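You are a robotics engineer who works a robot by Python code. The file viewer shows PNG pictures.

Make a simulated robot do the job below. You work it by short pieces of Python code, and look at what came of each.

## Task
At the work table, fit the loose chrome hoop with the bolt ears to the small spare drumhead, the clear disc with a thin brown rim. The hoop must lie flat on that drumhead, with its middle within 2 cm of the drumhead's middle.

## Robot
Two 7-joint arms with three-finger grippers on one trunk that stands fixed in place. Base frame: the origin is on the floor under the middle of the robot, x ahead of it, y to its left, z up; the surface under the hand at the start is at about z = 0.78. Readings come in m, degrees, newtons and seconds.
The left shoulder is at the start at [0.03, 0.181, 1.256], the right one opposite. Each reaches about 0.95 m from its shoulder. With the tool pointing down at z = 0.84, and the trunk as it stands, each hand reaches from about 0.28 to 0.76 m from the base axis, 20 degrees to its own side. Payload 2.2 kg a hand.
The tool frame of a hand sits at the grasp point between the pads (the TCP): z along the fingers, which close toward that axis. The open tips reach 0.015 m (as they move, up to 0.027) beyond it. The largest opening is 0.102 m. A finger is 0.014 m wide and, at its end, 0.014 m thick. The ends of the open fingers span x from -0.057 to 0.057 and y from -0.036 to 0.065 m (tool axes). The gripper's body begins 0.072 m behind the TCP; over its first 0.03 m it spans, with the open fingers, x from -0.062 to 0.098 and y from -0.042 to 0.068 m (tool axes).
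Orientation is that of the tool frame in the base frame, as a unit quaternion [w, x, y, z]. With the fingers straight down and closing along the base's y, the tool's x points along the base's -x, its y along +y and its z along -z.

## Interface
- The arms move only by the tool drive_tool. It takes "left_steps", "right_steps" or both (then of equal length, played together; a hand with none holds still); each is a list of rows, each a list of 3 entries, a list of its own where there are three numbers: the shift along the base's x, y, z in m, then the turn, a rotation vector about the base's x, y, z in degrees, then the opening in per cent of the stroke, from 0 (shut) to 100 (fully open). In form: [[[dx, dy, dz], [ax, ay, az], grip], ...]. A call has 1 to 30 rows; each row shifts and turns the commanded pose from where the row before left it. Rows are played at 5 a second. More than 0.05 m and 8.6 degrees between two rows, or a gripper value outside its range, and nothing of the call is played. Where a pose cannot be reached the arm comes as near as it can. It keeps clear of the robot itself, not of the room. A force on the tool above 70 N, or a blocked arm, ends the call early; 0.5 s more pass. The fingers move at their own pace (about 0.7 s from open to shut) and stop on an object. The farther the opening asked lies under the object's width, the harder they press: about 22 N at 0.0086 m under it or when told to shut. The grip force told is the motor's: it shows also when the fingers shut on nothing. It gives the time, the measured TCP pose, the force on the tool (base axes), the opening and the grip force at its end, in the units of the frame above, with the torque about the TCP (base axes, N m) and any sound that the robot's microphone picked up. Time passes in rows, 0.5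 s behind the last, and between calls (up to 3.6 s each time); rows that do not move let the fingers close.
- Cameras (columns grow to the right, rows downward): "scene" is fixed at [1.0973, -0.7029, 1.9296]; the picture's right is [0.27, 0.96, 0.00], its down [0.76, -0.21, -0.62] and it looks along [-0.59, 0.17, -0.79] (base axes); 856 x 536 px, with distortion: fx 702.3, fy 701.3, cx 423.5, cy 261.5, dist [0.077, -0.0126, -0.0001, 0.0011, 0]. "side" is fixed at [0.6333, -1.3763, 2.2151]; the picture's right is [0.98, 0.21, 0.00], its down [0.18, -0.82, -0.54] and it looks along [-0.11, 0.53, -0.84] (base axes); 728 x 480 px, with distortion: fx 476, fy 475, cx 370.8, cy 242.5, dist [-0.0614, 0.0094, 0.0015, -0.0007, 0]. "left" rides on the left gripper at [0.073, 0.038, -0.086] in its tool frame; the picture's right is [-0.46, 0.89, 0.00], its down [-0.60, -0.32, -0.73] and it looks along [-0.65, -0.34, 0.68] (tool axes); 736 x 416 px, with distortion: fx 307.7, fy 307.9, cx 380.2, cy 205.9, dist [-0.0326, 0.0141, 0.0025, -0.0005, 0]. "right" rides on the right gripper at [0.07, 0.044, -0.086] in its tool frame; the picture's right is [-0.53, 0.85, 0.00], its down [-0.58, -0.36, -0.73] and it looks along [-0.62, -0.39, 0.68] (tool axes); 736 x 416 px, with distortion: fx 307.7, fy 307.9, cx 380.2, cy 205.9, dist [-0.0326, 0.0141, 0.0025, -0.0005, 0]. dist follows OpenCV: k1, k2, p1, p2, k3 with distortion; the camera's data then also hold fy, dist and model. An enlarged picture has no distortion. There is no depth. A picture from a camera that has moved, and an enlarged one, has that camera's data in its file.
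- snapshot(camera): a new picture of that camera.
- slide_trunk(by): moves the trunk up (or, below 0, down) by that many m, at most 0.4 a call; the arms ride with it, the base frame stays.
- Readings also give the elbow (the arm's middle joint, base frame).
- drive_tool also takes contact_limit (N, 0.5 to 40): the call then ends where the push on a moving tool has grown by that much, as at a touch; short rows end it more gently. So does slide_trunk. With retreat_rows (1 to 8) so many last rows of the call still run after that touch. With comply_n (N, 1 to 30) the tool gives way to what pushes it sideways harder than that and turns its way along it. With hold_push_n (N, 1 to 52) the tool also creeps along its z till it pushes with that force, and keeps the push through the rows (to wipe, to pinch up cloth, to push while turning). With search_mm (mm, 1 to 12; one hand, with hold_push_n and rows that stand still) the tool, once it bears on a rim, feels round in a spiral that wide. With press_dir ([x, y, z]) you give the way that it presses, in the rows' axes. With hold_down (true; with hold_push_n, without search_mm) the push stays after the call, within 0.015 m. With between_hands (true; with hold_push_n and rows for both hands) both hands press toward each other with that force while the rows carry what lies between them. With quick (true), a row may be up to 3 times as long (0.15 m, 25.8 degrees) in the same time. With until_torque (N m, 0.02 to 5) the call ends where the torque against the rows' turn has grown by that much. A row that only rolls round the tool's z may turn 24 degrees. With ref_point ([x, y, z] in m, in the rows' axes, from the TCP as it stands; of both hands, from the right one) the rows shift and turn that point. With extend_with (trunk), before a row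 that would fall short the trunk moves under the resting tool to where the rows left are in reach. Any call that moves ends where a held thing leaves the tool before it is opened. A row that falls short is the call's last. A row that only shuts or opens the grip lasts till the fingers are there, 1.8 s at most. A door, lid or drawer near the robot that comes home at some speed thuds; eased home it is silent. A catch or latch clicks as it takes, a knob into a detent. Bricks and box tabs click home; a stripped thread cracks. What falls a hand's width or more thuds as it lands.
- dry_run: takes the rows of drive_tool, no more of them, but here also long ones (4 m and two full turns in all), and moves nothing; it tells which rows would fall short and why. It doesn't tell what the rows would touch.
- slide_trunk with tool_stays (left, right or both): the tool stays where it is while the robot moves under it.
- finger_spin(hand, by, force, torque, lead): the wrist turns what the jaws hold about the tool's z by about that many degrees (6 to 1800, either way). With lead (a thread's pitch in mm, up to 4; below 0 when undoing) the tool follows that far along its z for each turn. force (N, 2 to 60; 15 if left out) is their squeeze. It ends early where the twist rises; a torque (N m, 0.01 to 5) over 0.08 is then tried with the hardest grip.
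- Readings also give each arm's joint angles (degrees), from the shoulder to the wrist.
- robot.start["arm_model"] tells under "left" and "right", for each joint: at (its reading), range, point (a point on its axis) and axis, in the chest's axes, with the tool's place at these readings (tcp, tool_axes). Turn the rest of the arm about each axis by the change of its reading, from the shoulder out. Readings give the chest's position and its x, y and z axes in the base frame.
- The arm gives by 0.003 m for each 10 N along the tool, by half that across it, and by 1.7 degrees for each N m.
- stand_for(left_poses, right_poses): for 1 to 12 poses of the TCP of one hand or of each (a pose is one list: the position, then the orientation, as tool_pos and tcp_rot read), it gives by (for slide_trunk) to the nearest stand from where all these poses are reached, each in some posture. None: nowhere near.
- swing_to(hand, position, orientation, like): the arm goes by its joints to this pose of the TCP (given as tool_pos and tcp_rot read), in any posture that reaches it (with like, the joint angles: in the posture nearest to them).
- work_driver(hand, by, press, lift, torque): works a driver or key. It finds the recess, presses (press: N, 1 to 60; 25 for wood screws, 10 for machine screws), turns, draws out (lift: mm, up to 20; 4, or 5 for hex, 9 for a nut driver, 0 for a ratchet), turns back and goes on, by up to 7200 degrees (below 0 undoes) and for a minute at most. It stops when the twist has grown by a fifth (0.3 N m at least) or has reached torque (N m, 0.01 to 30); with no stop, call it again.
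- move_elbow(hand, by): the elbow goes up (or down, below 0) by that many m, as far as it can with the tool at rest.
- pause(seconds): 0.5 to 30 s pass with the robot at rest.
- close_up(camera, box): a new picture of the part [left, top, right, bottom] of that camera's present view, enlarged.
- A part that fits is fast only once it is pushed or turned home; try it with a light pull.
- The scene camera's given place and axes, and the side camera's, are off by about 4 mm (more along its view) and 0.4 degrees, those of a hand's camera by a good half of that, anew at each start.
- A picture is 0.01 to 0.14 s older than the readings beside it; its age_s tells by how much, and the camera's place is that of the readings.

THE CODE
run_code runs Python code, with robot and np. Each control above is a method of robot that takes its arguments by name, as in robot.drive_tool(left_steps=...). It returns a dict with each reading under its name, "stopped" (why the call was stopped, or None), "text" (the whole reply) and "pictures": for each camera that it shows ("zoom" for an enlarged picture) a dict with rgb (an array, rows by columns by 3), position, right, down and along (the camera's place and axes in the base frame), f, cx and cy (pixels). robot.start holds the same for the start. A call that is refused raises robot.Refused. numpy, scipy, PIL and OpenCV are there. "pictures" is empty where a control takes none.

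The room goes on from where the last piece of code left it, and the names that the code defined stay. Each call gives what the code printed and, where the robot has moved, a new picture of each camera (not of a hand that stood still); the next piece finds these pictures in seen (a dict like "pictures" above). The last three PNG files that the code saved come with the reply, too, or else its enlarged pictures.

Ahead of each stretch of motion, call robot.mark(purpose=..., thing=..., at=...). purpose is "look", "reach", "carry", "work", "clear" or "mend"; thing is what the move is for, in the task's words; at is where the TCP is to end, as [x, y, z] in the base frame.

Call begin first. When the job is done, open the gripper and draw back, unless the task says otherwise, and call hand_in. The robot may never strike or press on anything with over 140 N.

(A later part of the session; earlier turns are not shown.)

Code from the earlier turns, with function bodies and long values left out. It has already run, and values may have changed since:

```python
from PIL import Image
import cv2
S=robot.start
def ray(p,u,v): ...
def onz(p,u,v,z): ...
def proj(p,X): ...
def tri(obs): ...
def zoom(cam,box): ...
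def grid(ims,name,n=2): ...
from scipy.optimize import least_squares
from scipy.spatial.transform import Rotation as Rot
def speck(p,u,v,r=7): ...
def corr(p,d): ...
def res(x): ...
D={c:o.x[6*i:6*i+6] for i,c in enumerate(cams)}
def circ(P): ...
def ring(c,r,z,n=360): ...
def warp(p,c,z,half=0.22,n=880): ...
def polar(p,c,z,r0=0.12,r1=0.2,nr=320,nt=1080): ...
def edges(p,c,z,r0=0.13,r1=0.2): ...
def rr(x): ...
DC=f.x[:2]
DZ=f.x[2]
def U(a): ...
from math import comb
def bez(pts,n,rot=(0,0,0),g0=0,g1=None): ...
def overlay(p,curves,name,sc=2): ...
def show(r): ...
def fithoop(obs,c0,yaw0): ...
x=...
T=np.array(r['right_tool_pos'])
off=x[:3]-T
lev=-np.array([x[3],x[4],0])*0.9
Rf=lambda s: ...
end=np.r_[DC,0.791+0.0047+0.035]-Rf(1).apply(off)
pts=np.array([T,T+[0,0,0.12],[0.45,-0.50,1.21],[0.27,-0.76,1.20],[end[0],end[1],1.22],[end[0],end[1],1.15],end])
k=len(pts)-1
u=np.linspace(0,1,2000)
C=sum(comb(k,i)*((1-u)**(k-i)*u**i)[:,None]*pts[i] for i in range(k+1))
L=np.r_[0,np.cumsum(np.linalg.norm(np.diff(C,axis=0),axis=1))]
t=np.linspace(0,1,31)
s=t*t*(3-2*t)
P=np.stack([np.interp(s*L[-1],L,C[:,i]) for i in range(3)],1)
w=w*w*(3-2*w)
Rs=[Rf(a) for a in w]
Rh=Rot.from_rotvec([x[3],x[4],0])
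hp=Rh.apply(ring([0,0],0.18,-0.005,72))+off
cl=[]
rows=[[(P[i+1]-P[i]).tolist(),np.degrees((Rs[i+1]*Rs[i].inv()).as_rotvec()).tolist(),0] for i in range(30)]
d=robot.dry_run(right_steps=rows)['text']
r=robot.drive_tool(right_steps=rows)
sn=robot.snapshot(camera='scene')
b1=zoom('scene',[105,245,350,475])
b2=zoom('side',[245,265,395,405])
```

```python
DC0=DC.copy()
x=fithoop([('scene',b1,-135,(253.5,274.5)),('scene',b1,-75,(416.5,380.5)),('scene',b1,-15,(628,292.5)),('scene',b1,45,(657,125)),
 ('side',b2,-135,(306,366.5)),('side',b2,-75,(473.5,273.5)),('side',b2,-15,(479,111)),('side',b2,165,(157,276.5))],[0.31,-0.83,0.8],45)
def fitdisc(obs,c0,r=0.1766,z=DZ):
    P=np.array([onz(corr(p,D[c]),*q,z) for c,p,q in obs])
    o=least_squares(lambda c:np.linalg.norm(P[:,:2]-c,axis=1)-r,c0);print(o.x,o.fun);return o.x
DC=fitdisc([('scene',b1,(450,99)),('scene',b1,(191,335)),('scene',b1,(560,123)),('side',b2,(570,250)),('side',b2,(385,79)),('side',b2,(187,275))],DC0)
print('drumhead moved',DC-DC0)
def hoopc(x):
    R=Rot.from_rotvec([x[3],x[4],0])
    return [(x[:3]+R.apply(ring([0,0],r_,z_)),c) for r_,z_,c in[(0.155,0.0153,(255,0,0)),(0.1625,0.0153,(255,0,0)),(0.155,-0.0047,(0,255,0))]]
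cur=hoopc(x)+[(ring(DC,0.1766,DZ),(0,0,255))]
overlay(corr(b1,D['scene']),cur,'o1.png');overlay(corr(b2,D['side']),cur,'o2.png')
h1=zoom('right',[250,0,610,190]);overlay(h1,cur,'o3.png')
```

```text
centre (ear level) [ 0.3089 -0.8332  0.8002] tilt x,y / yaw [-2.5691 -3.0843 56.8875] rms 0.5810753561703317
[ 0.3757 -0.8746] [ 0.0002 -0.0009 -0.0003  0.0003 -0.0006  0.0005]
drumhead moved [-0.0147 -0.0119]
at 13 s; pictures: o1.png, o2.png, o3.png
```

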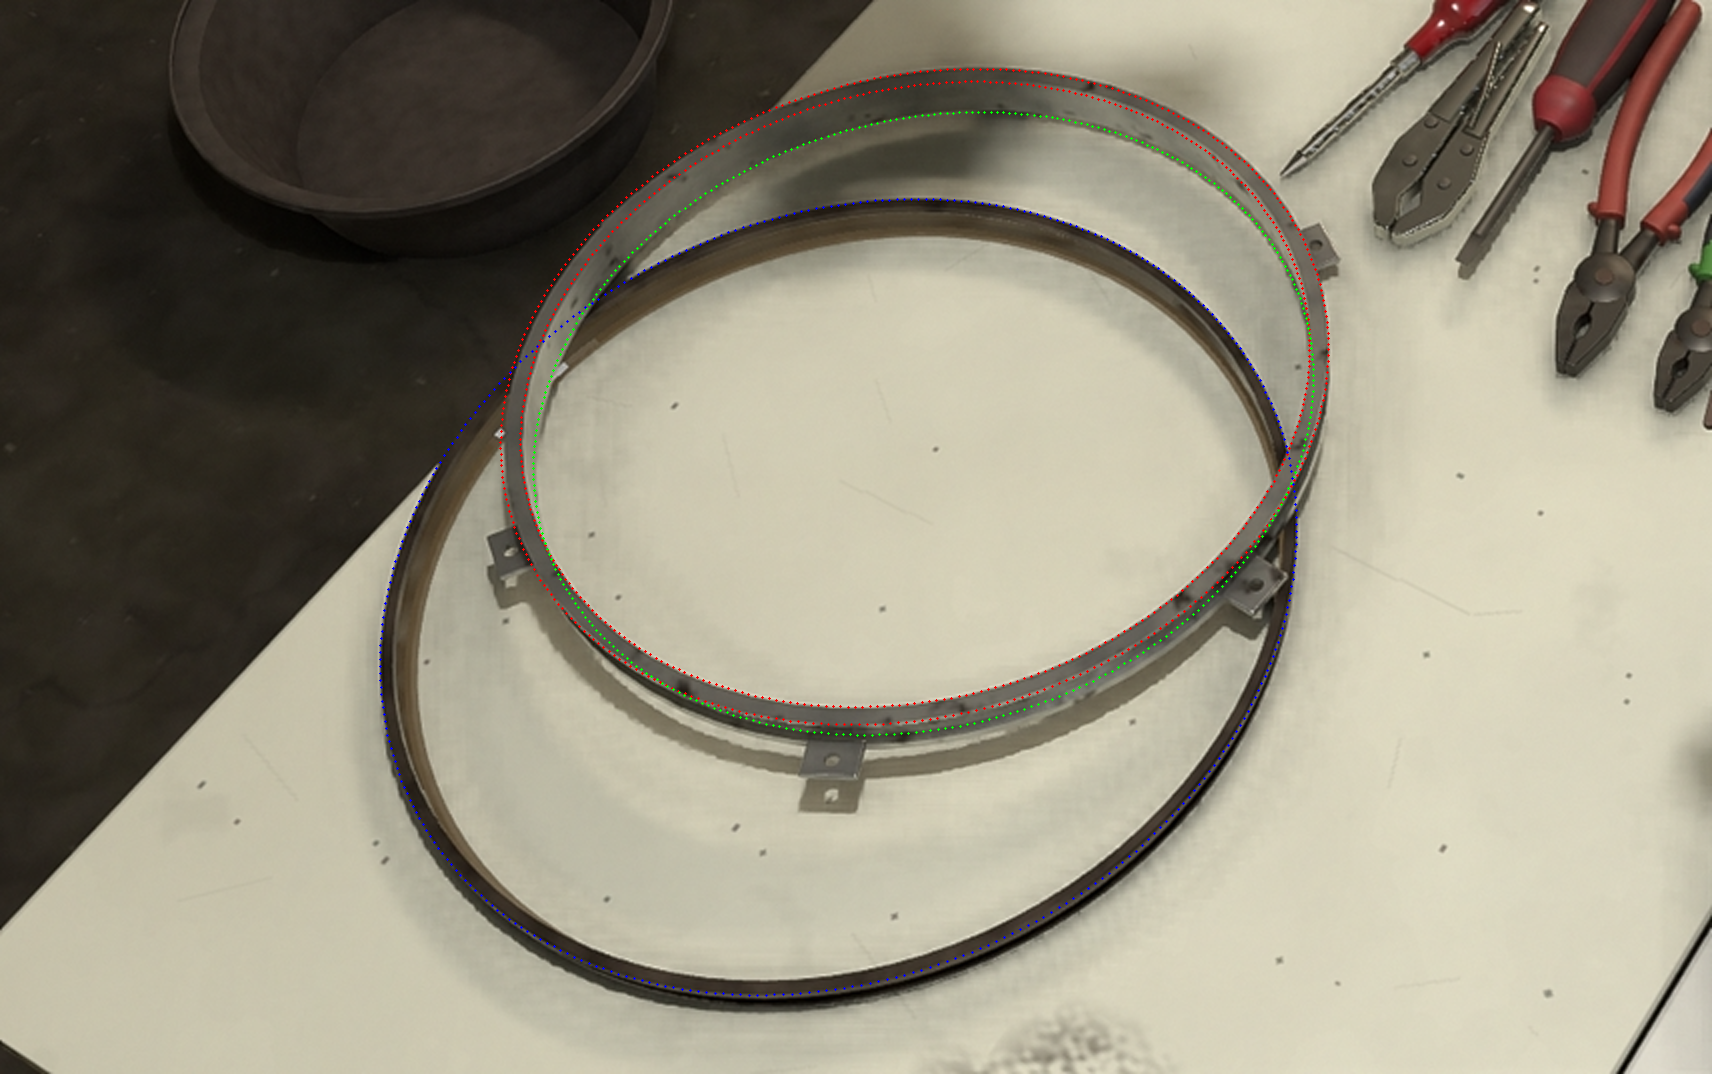

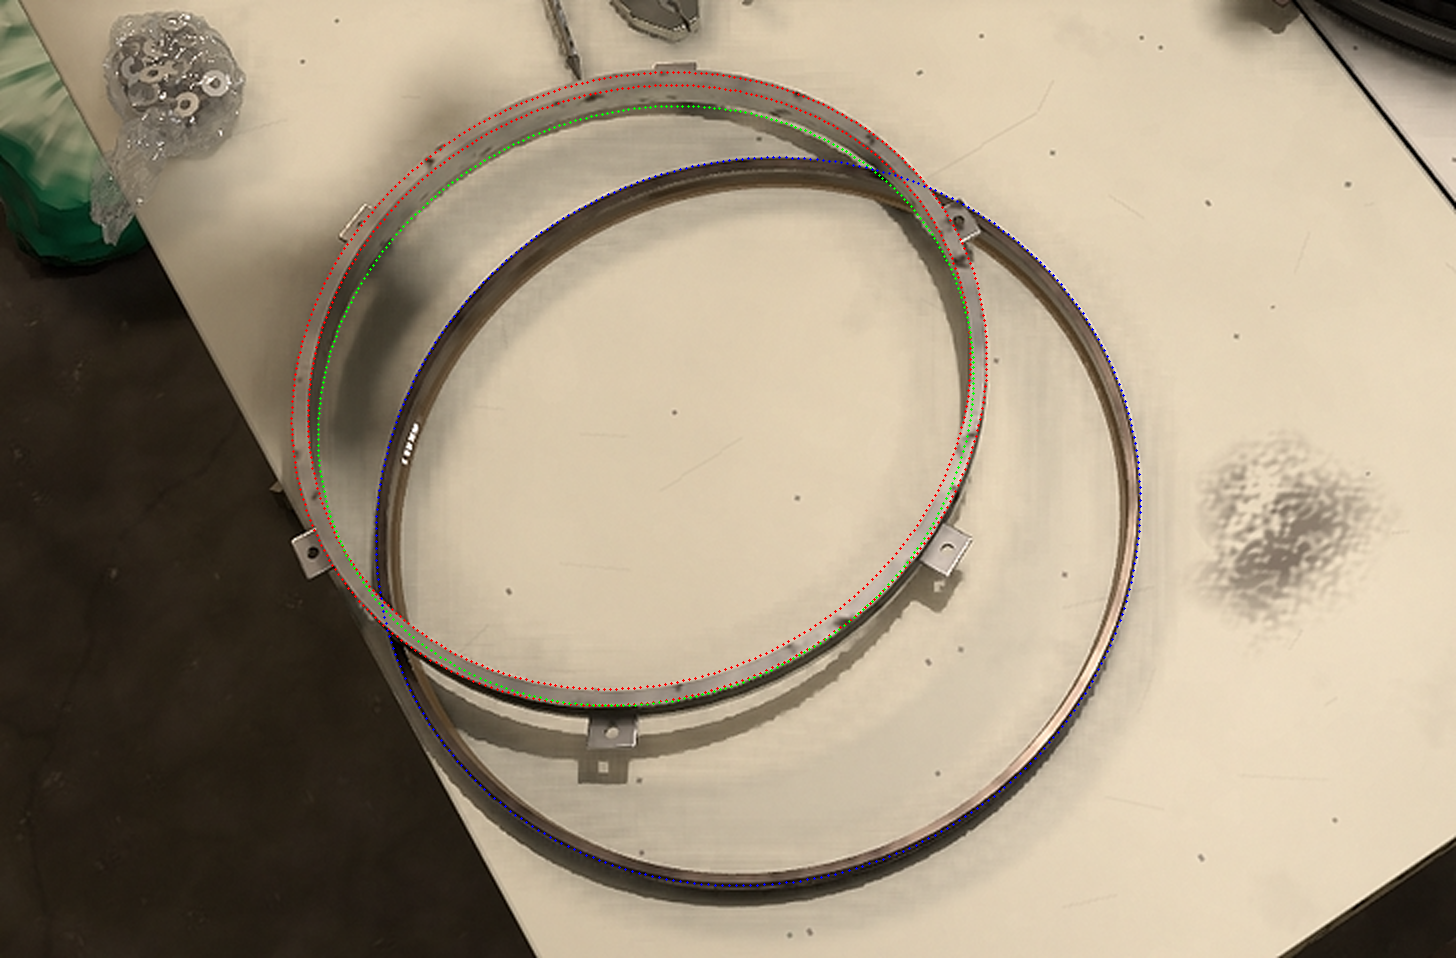

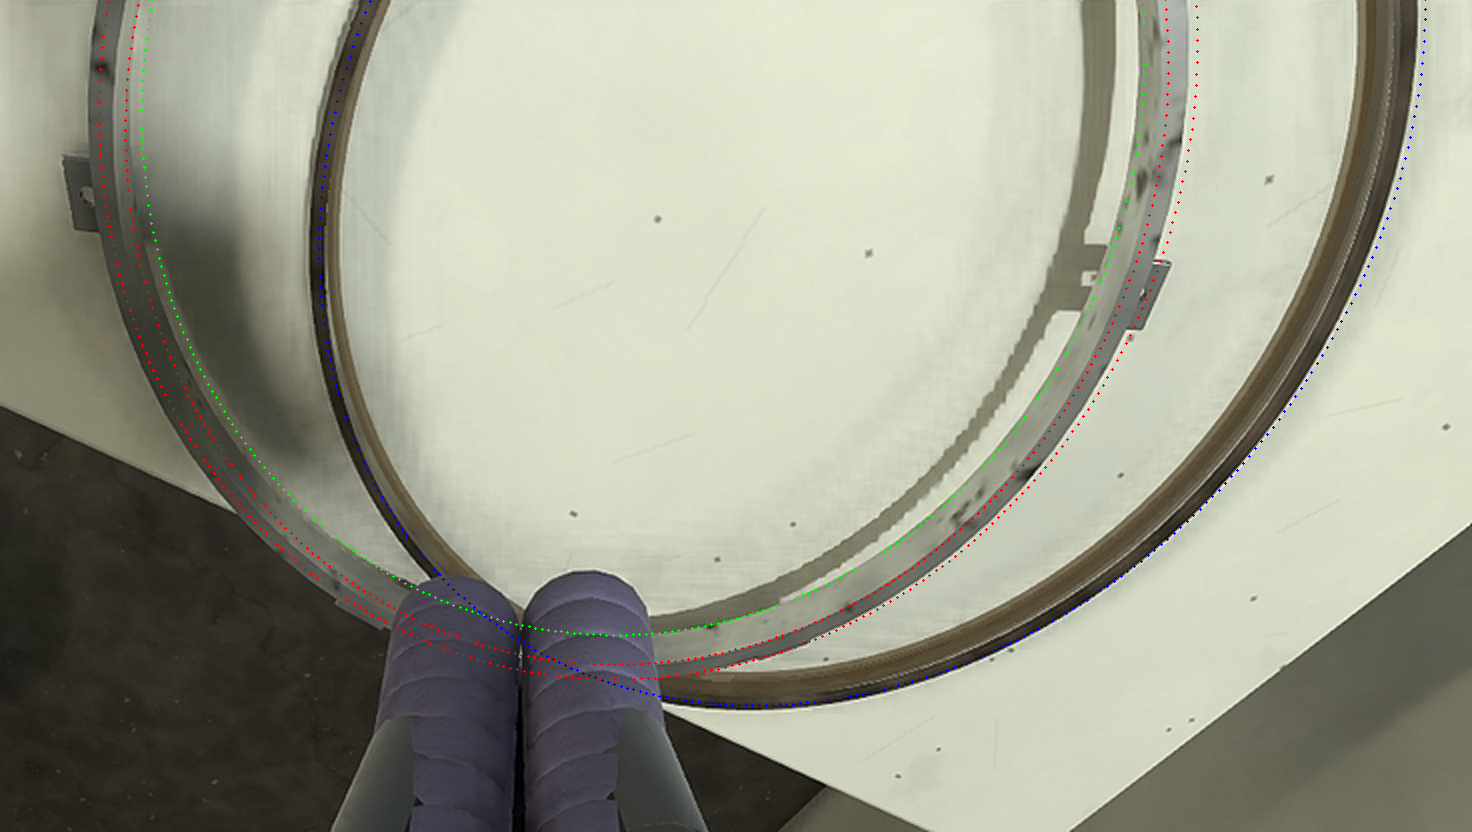

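```python
def Rtool(r):
    q=r['right_tcp_rot'];return Rot.from_quat([q[1],q[2],q[3],q[0]])
Rdown=Rot.from_quat([0,1,0,0])
ga=128.2
Rh=Rot.from_rotvec([x[3],x[4],0])
Rg=Rh*Rot.from_rotvec([0,0,np.radians(ga-210)])*Rdown
G2=x[:3]+Rh.apply(np.r_[0.155*U(ga),-0.0047+0.028]);print(G2)
T=np.array(r['right_tool_pos']);H=G2+Rh.apply([0,0,0.035])
rv=np.degrees((Rg*Rtool(r).inv()).as_rotvec());print(rv)
robot.mark(purpose='mend',thing='chrome hoop',at=G2.tolist())
r=robot.drive_tool(right_steps=bez([T,H+[0,0,0.13],H],13,rv,0,38));show(r)
h1=zoom('right',[250,0,560,270]);overlay(h1,cur,'o1.png');overlay(r['pictures']['right'] if 'right' in r['pictures'] else robot.snapshot(camera='right')['pictures']['right'],cur,'o2.png')
```

```text
[ 0.2121 -0.7106  0.8128]
[  0.0235  -1.3583 -10.5766]
None
time_s: 16.4
right_tool_pos: [0.2113, -0.7108, 0.8447]
right_tcp_rot: [0.034, 0.654, 0.756, 0.002]
right_contact_force: [-0.1, -0.5, -0.6]
right_torque: [-0.01, -0.01, 0.01]
right_opening: 0.0355
right_grip_force: 0.0
right_joint angles: [73.1, 35.1, 25.2, 71.7, -7.6, 25.6, 14.3]
right_elbow: [0.1132, -0.5153, 1.3601]
right joints allow a turn about the tool's z of: [150.0, -180.0]
trunk travel left (down, up): [-0.34, 0.2]
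at 16 s; pictures: scene, right, side, o1.png, o2.png
```

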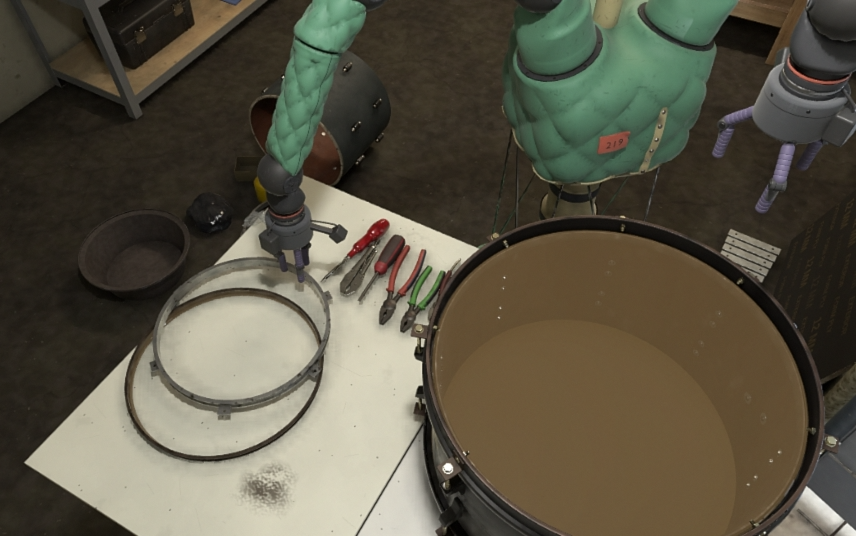

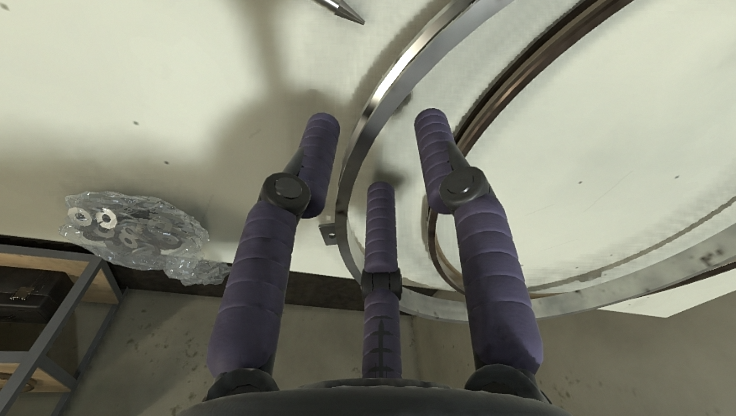

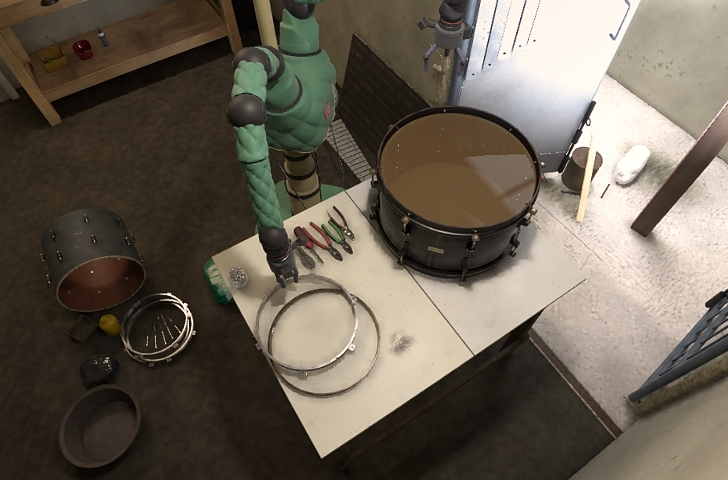

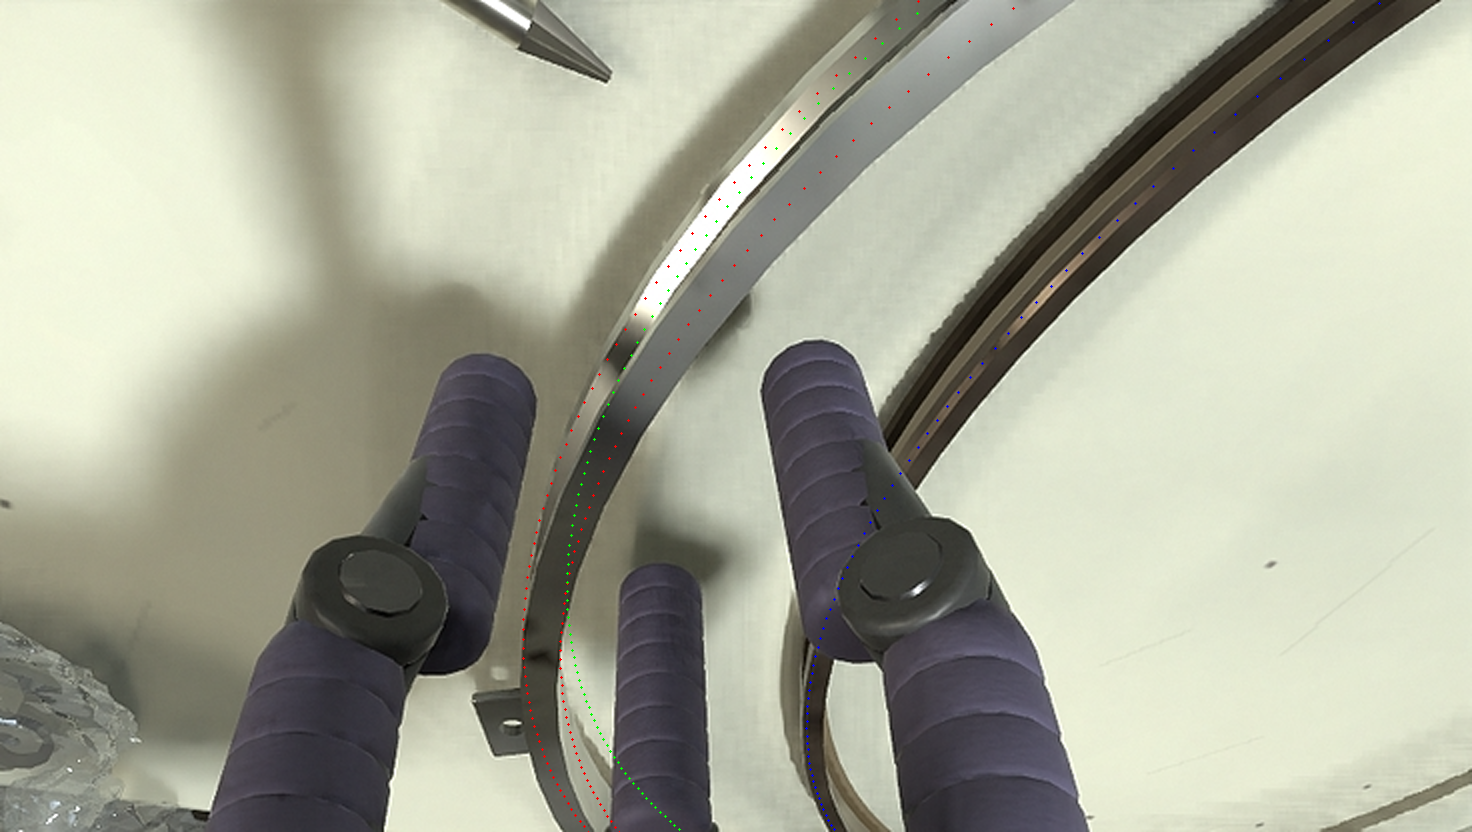

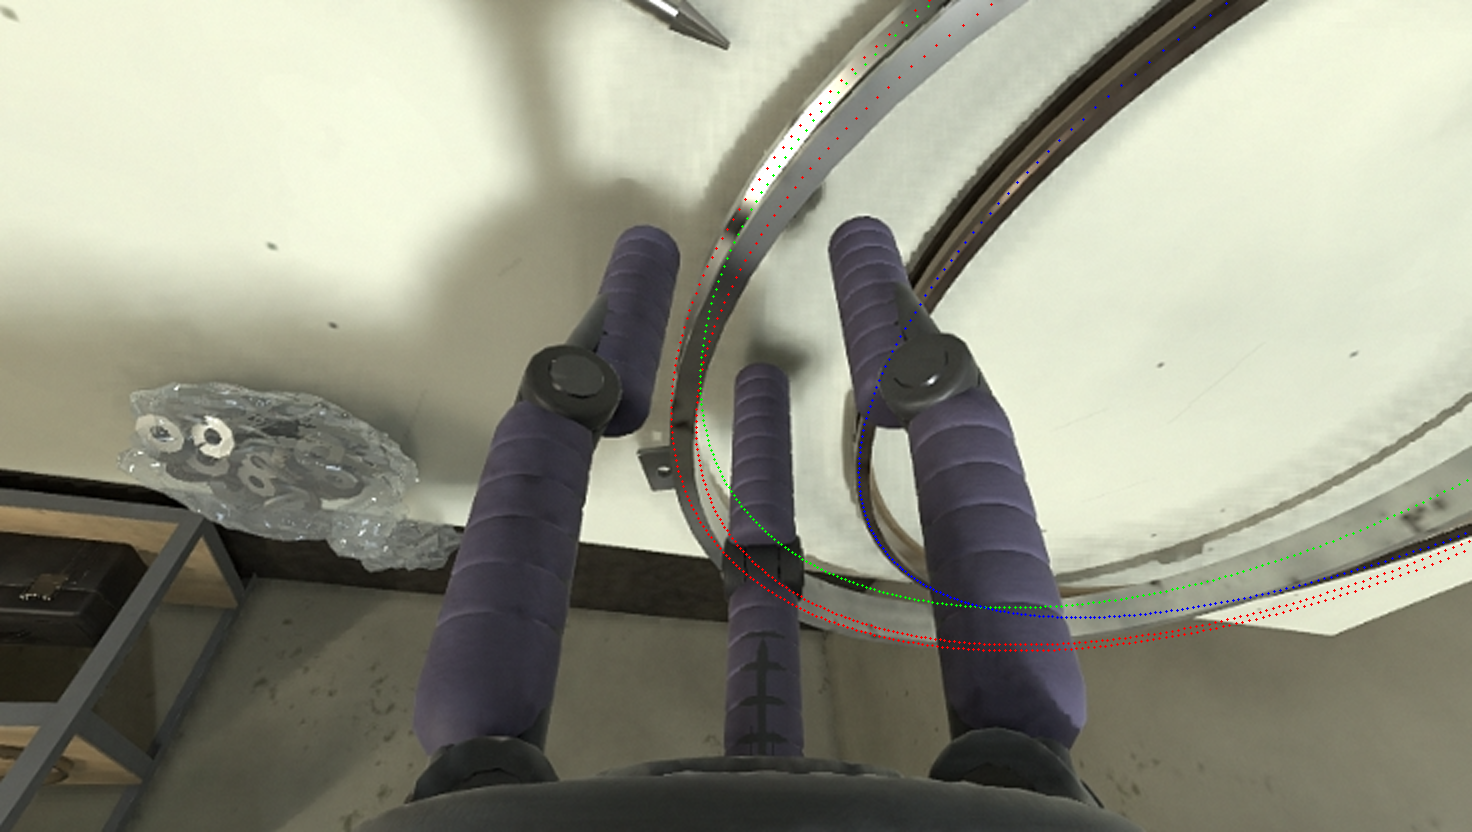

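```python
b1n=zoom('scene',[105,245,350,475]);b2n=zoom('side',[245,265,395,405])
hr=robot.snapshot(camera='right')['pictures']['right']
print(hr['position'],r['pictures']['right']['position'] if 'right' in r['pictures'] else None,h1['position'])
overlay(corr(b1n,D['scene']),cur,'o1.png');overlay(corr(b2n,D['side']),cur,'o2.png');overlay(hr,[],'o3.png')
```

```text
[ 0.241  -0.6333  0.9301] None [ 0.241  -0.6333  0.9301]
at 16 s; pictures: o1.png, o2.png, o3.png
```

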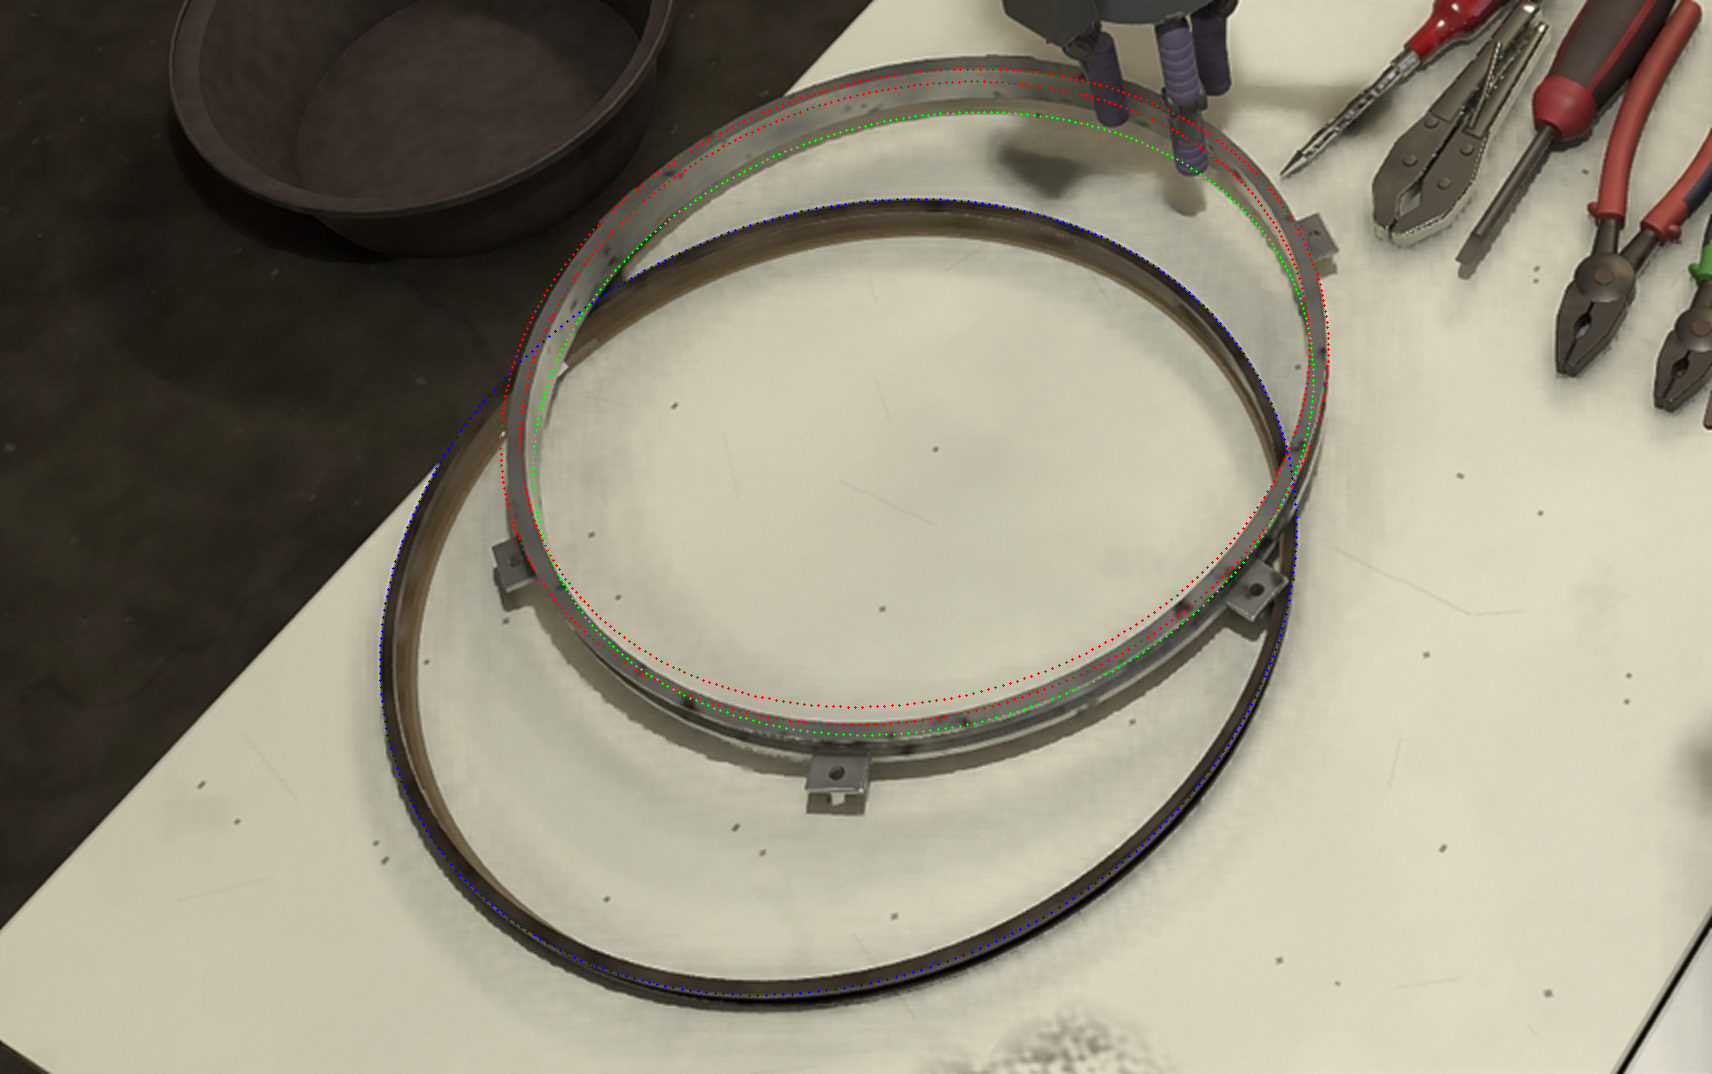

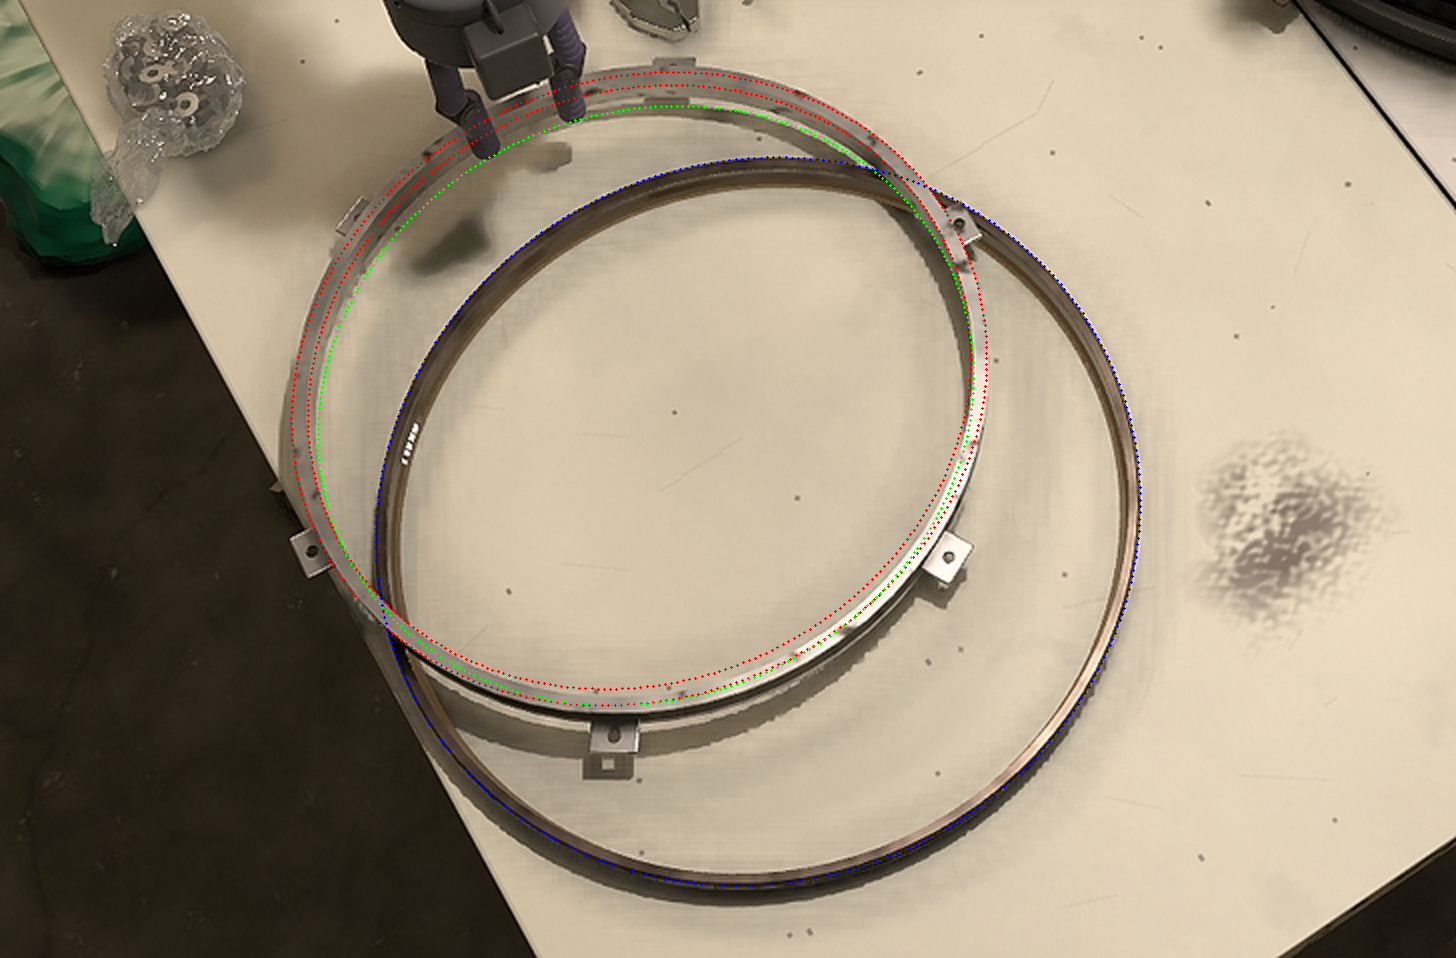

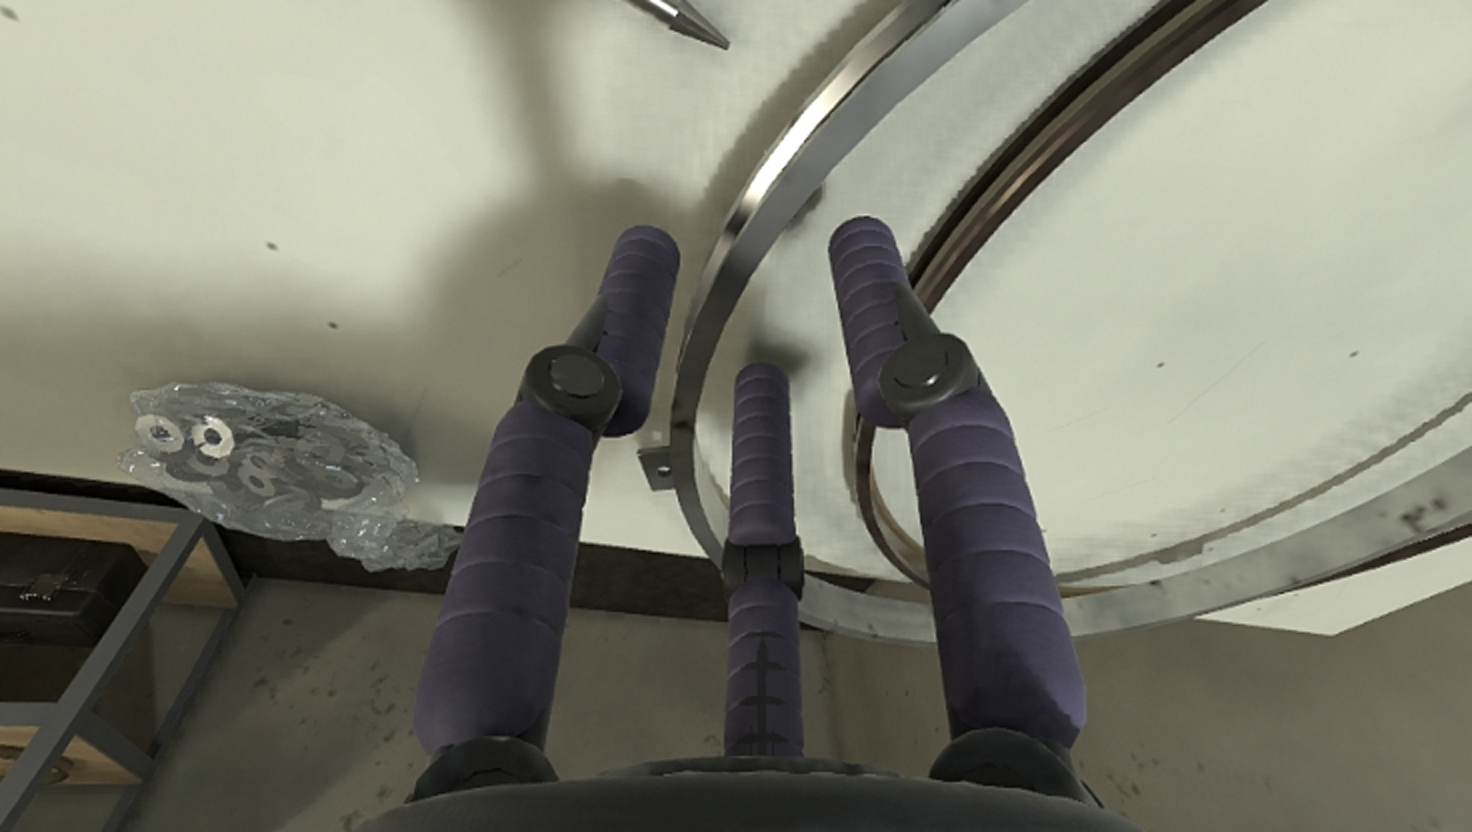

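```python
D['hand']=np.zeros(6)
x=fithoop([('scene',b1n,-135,(257.5,281)),('scene',b1n,-75,(418.5,386.7)),('scene',b1n,-15,(628,295)),('scene',b1n,45,(656,119.5)),
 ('side',b2n,-135,(307,367.5)),('side',b2n,-75,(474.5,278.7)),('side',b2n,-15,(479.5,112)),('side',b2n,165,(156.3,275.7)),('hand',h1,105,(256,362.5))],x[:3],57)
cur=hoopc(x)+[(ring(DC,0.1766,DZ),(0,0,255))]
overlay(hr,cur,'o3.png')
Rh=Rot.from_rotvec([x[3],x[4],0]);G2=x[:3]+Rh.apply(np.r_[0.155*U(ga),-0.0047+0.028]);print(G2)
```

```text
centre (ear level) [ 0.3086 -0.8328  0.7997] tilt x,y / yaw [-0.1299  0.1122 56.6952] rms 0.674308454094092
[ 0.2128 -0.7109  0.8229]
at 16 s; pictures: o3.png
```

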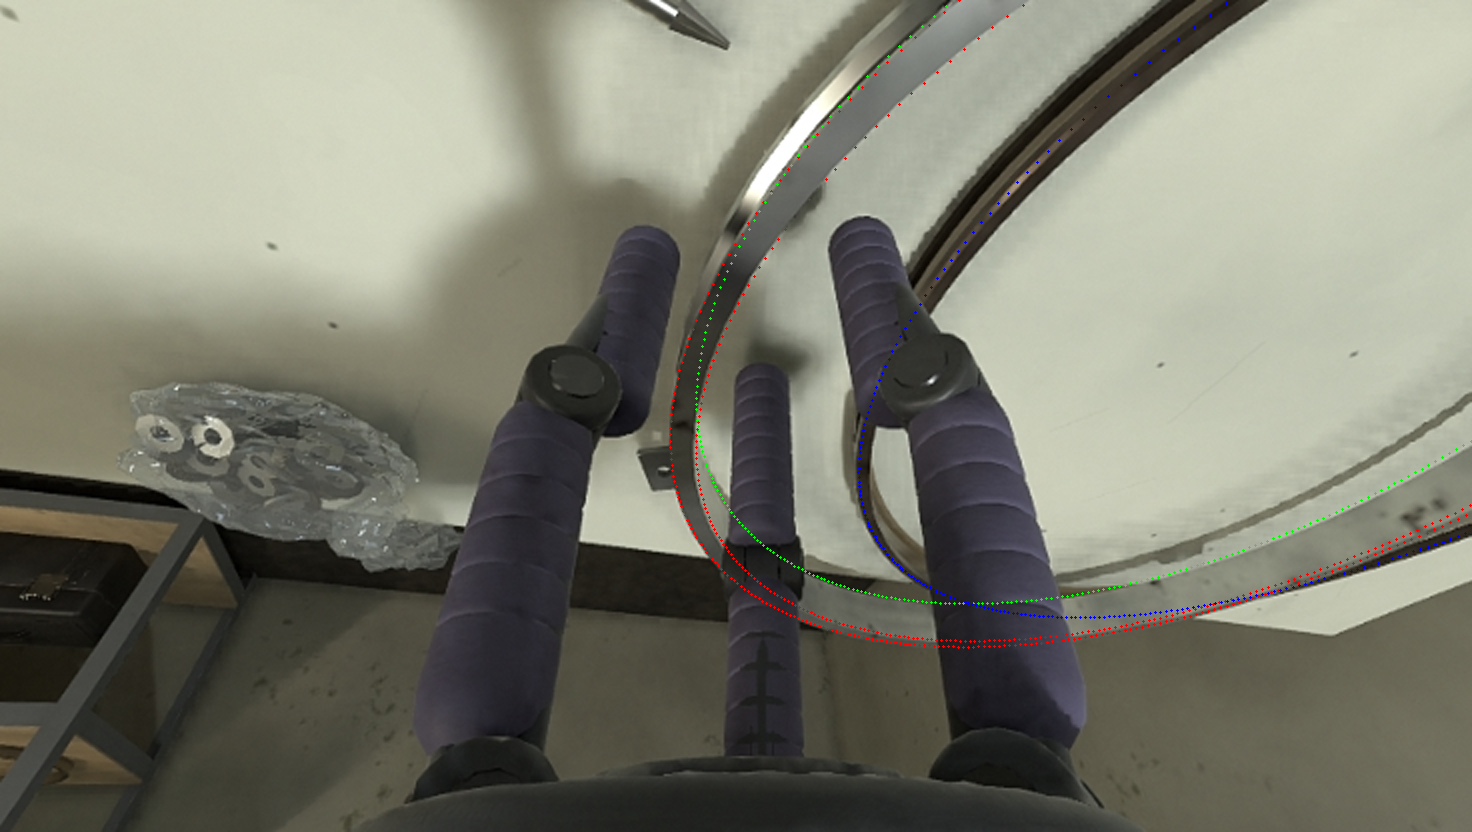

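```python
Rg=Rot.from_rotvec([0,0,np.radians(ga-210)])*Rdown
G2[2]=0.8205;T=np.array(r['right_tool_pos'])
rv=np.degrees((Rg*Rtool(r).inv()).as_rotvec());print(rv,G2-T)
robot.mark(purpose='mend',thing='chrome hoop',at=G2.tolist())
r=robot.drive_tool(right_steps=bez([T,G2],5,rv,38,38)+[[[0,0,0],[0,0,0],0]]);show(r)
b1=zoom('scene',[105,245,350,475]);b2=zoom('side',[245,265,395,405]);h1=zoom('right',[280,50,520,270])
for n,p in(('b1',b1),('b2',b2),('h1',h1)):Image.fromarray(p['rgb']).save(n+'.png')
```

```text
[ 2.3777  3.0949 -0.0752] [ 0.0015 -0.0001 -0.0242]
None
time_s: 18.5
right_tool_pos: [0.2126, -0.7103, 0.8217]
right_tcp_rot: [0.0, 0.656, 0.755, -0.003]
right_contact_force: [0.0, -0.4, 0.1]
right_torque: [0.01, -0.05, -0.03]
right_opening: 0.0086
right_grip_force: 21.3
right_joint angles: [72.2, 40.2, 24.0, 67.1, -12.3, 29.9, 19.4]
right_elbow: [0.1228, -0.5224, 1.3326]
right joints allow a turn about the tool's z of: [150.0, -190.0]
trunk travel left (down, up): [-0.34, 0.2]
at 19 s; pictures: scene, right, side, b1.png, b2.png, h1.png
```

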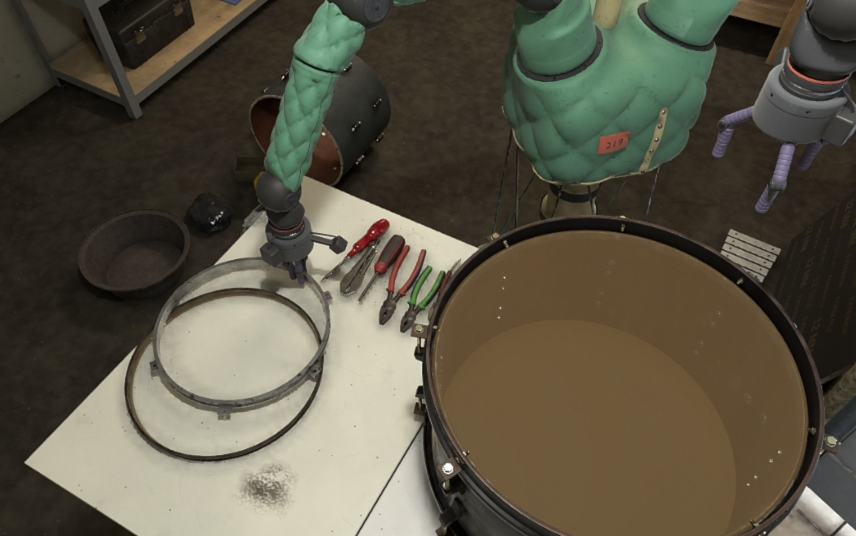

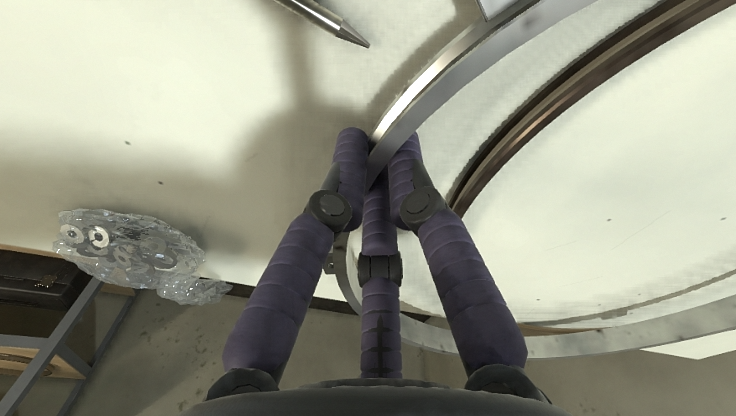

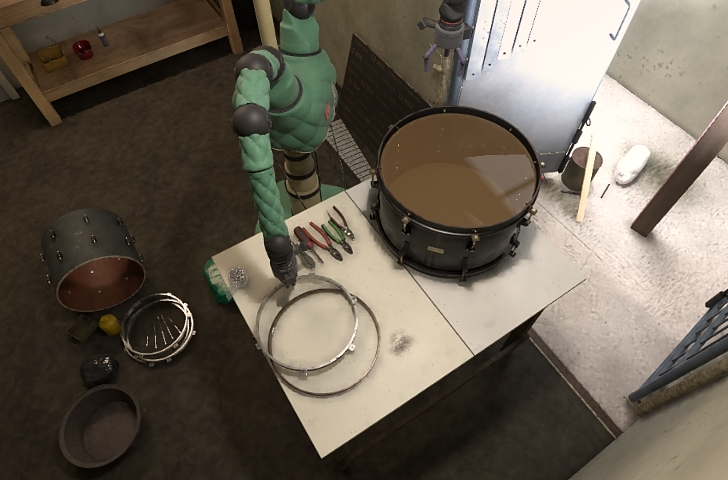

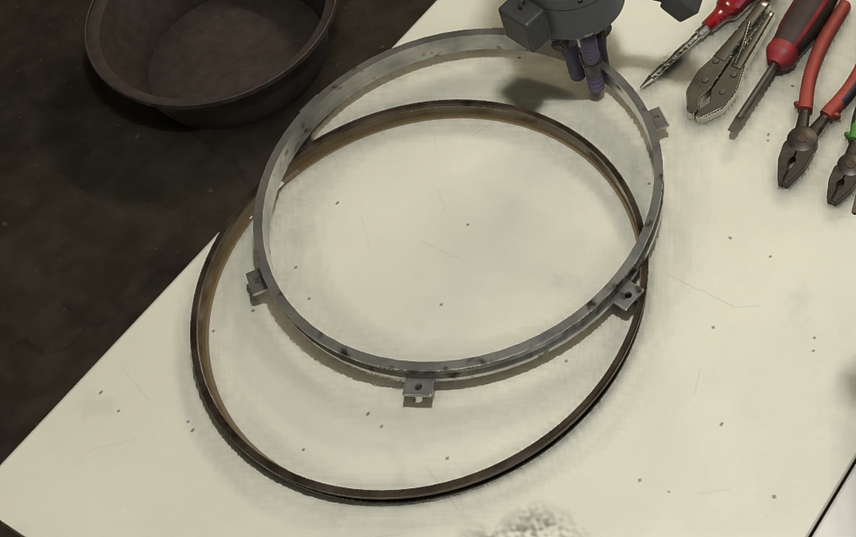

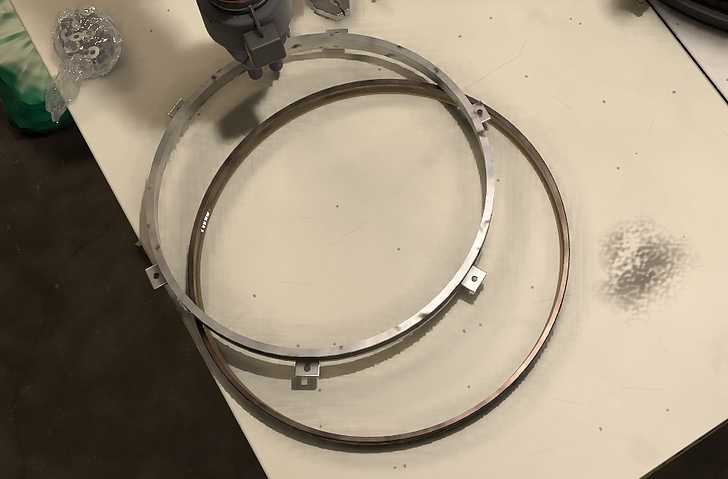

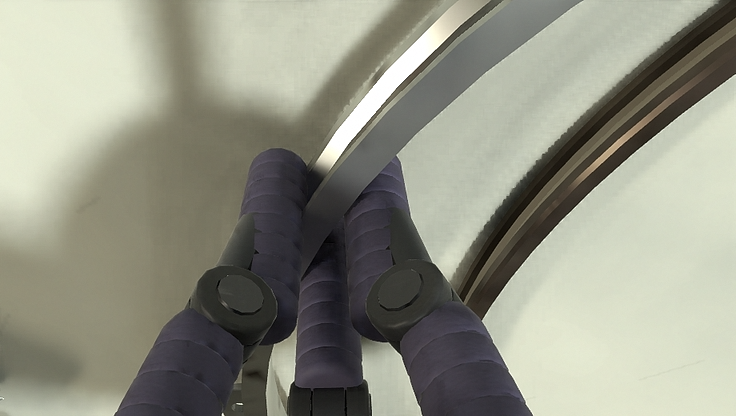

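```python
T2=np.array(r['right_tool_pos']);dxy=DC-x[:2];print(dxy)
ax=np.cross(np.r_[U(ga+180),0],[0,0,1])
zz=np.array([0,2,7,12,15,16,16,16,16,15,12,8,4.5,2.5])/1000
tl=np.array([0,.3,1.1,1.9,2.4,2.5,2.5,2.5,2.5,2.4,2.0,1.3,.5,0])
ss=np.array([0,0,0,.02,.10,.25,.45,.66,.84,.96,1,1,1,1])
rows=[[[*(dxy*(ss[i+1]-ss[i])).tolist(),float(zz[i+1]-zz[i])],(ax*(tl[i+1]-tl[i])).tolist(),0] for i in range(13)]
robot.mark(purpose='carry',thing='chrome hoop',at=(T2+np.r_[dxy,0]).tolist())
r=robot.drive_tool(right_steps=rows);show(r)
b1=zoom('scene',[105,265,350,475]);b2=zoom('side',[255,275,395,405])
for n,p in(('b1',b1),('b2',b2)):Image.fromarray(p['rgb']).save(n+'.png')
```

```text
[ 0.0671 -0.0418]
None
time_s: 21.7
right_tool_pos: [0.2801, -0.7521, 0.8247]
right_tcp_rot: [0.004, 0.657, 0.754, -0.004]
right_contact_force: [0.3, 0.9, -3.6]
right_torque: [0.41, 0.22, -0.06]
right_opening: 0.0086
right_grip_force: 21.6
right_joint angles: [67.6, 50.5, 17.1, 53.9, -11.9, 39.6, 22.4]
right_elbow: [0.1562, -0.5209, 1.2954]
right joints allow a turn about the tool's z of: [150.0, -190.0]
trunk travel left (down, up): [-0.34, 0.2]
at 22 s; pictures: scene, right, side, b1.png, b2.png
```

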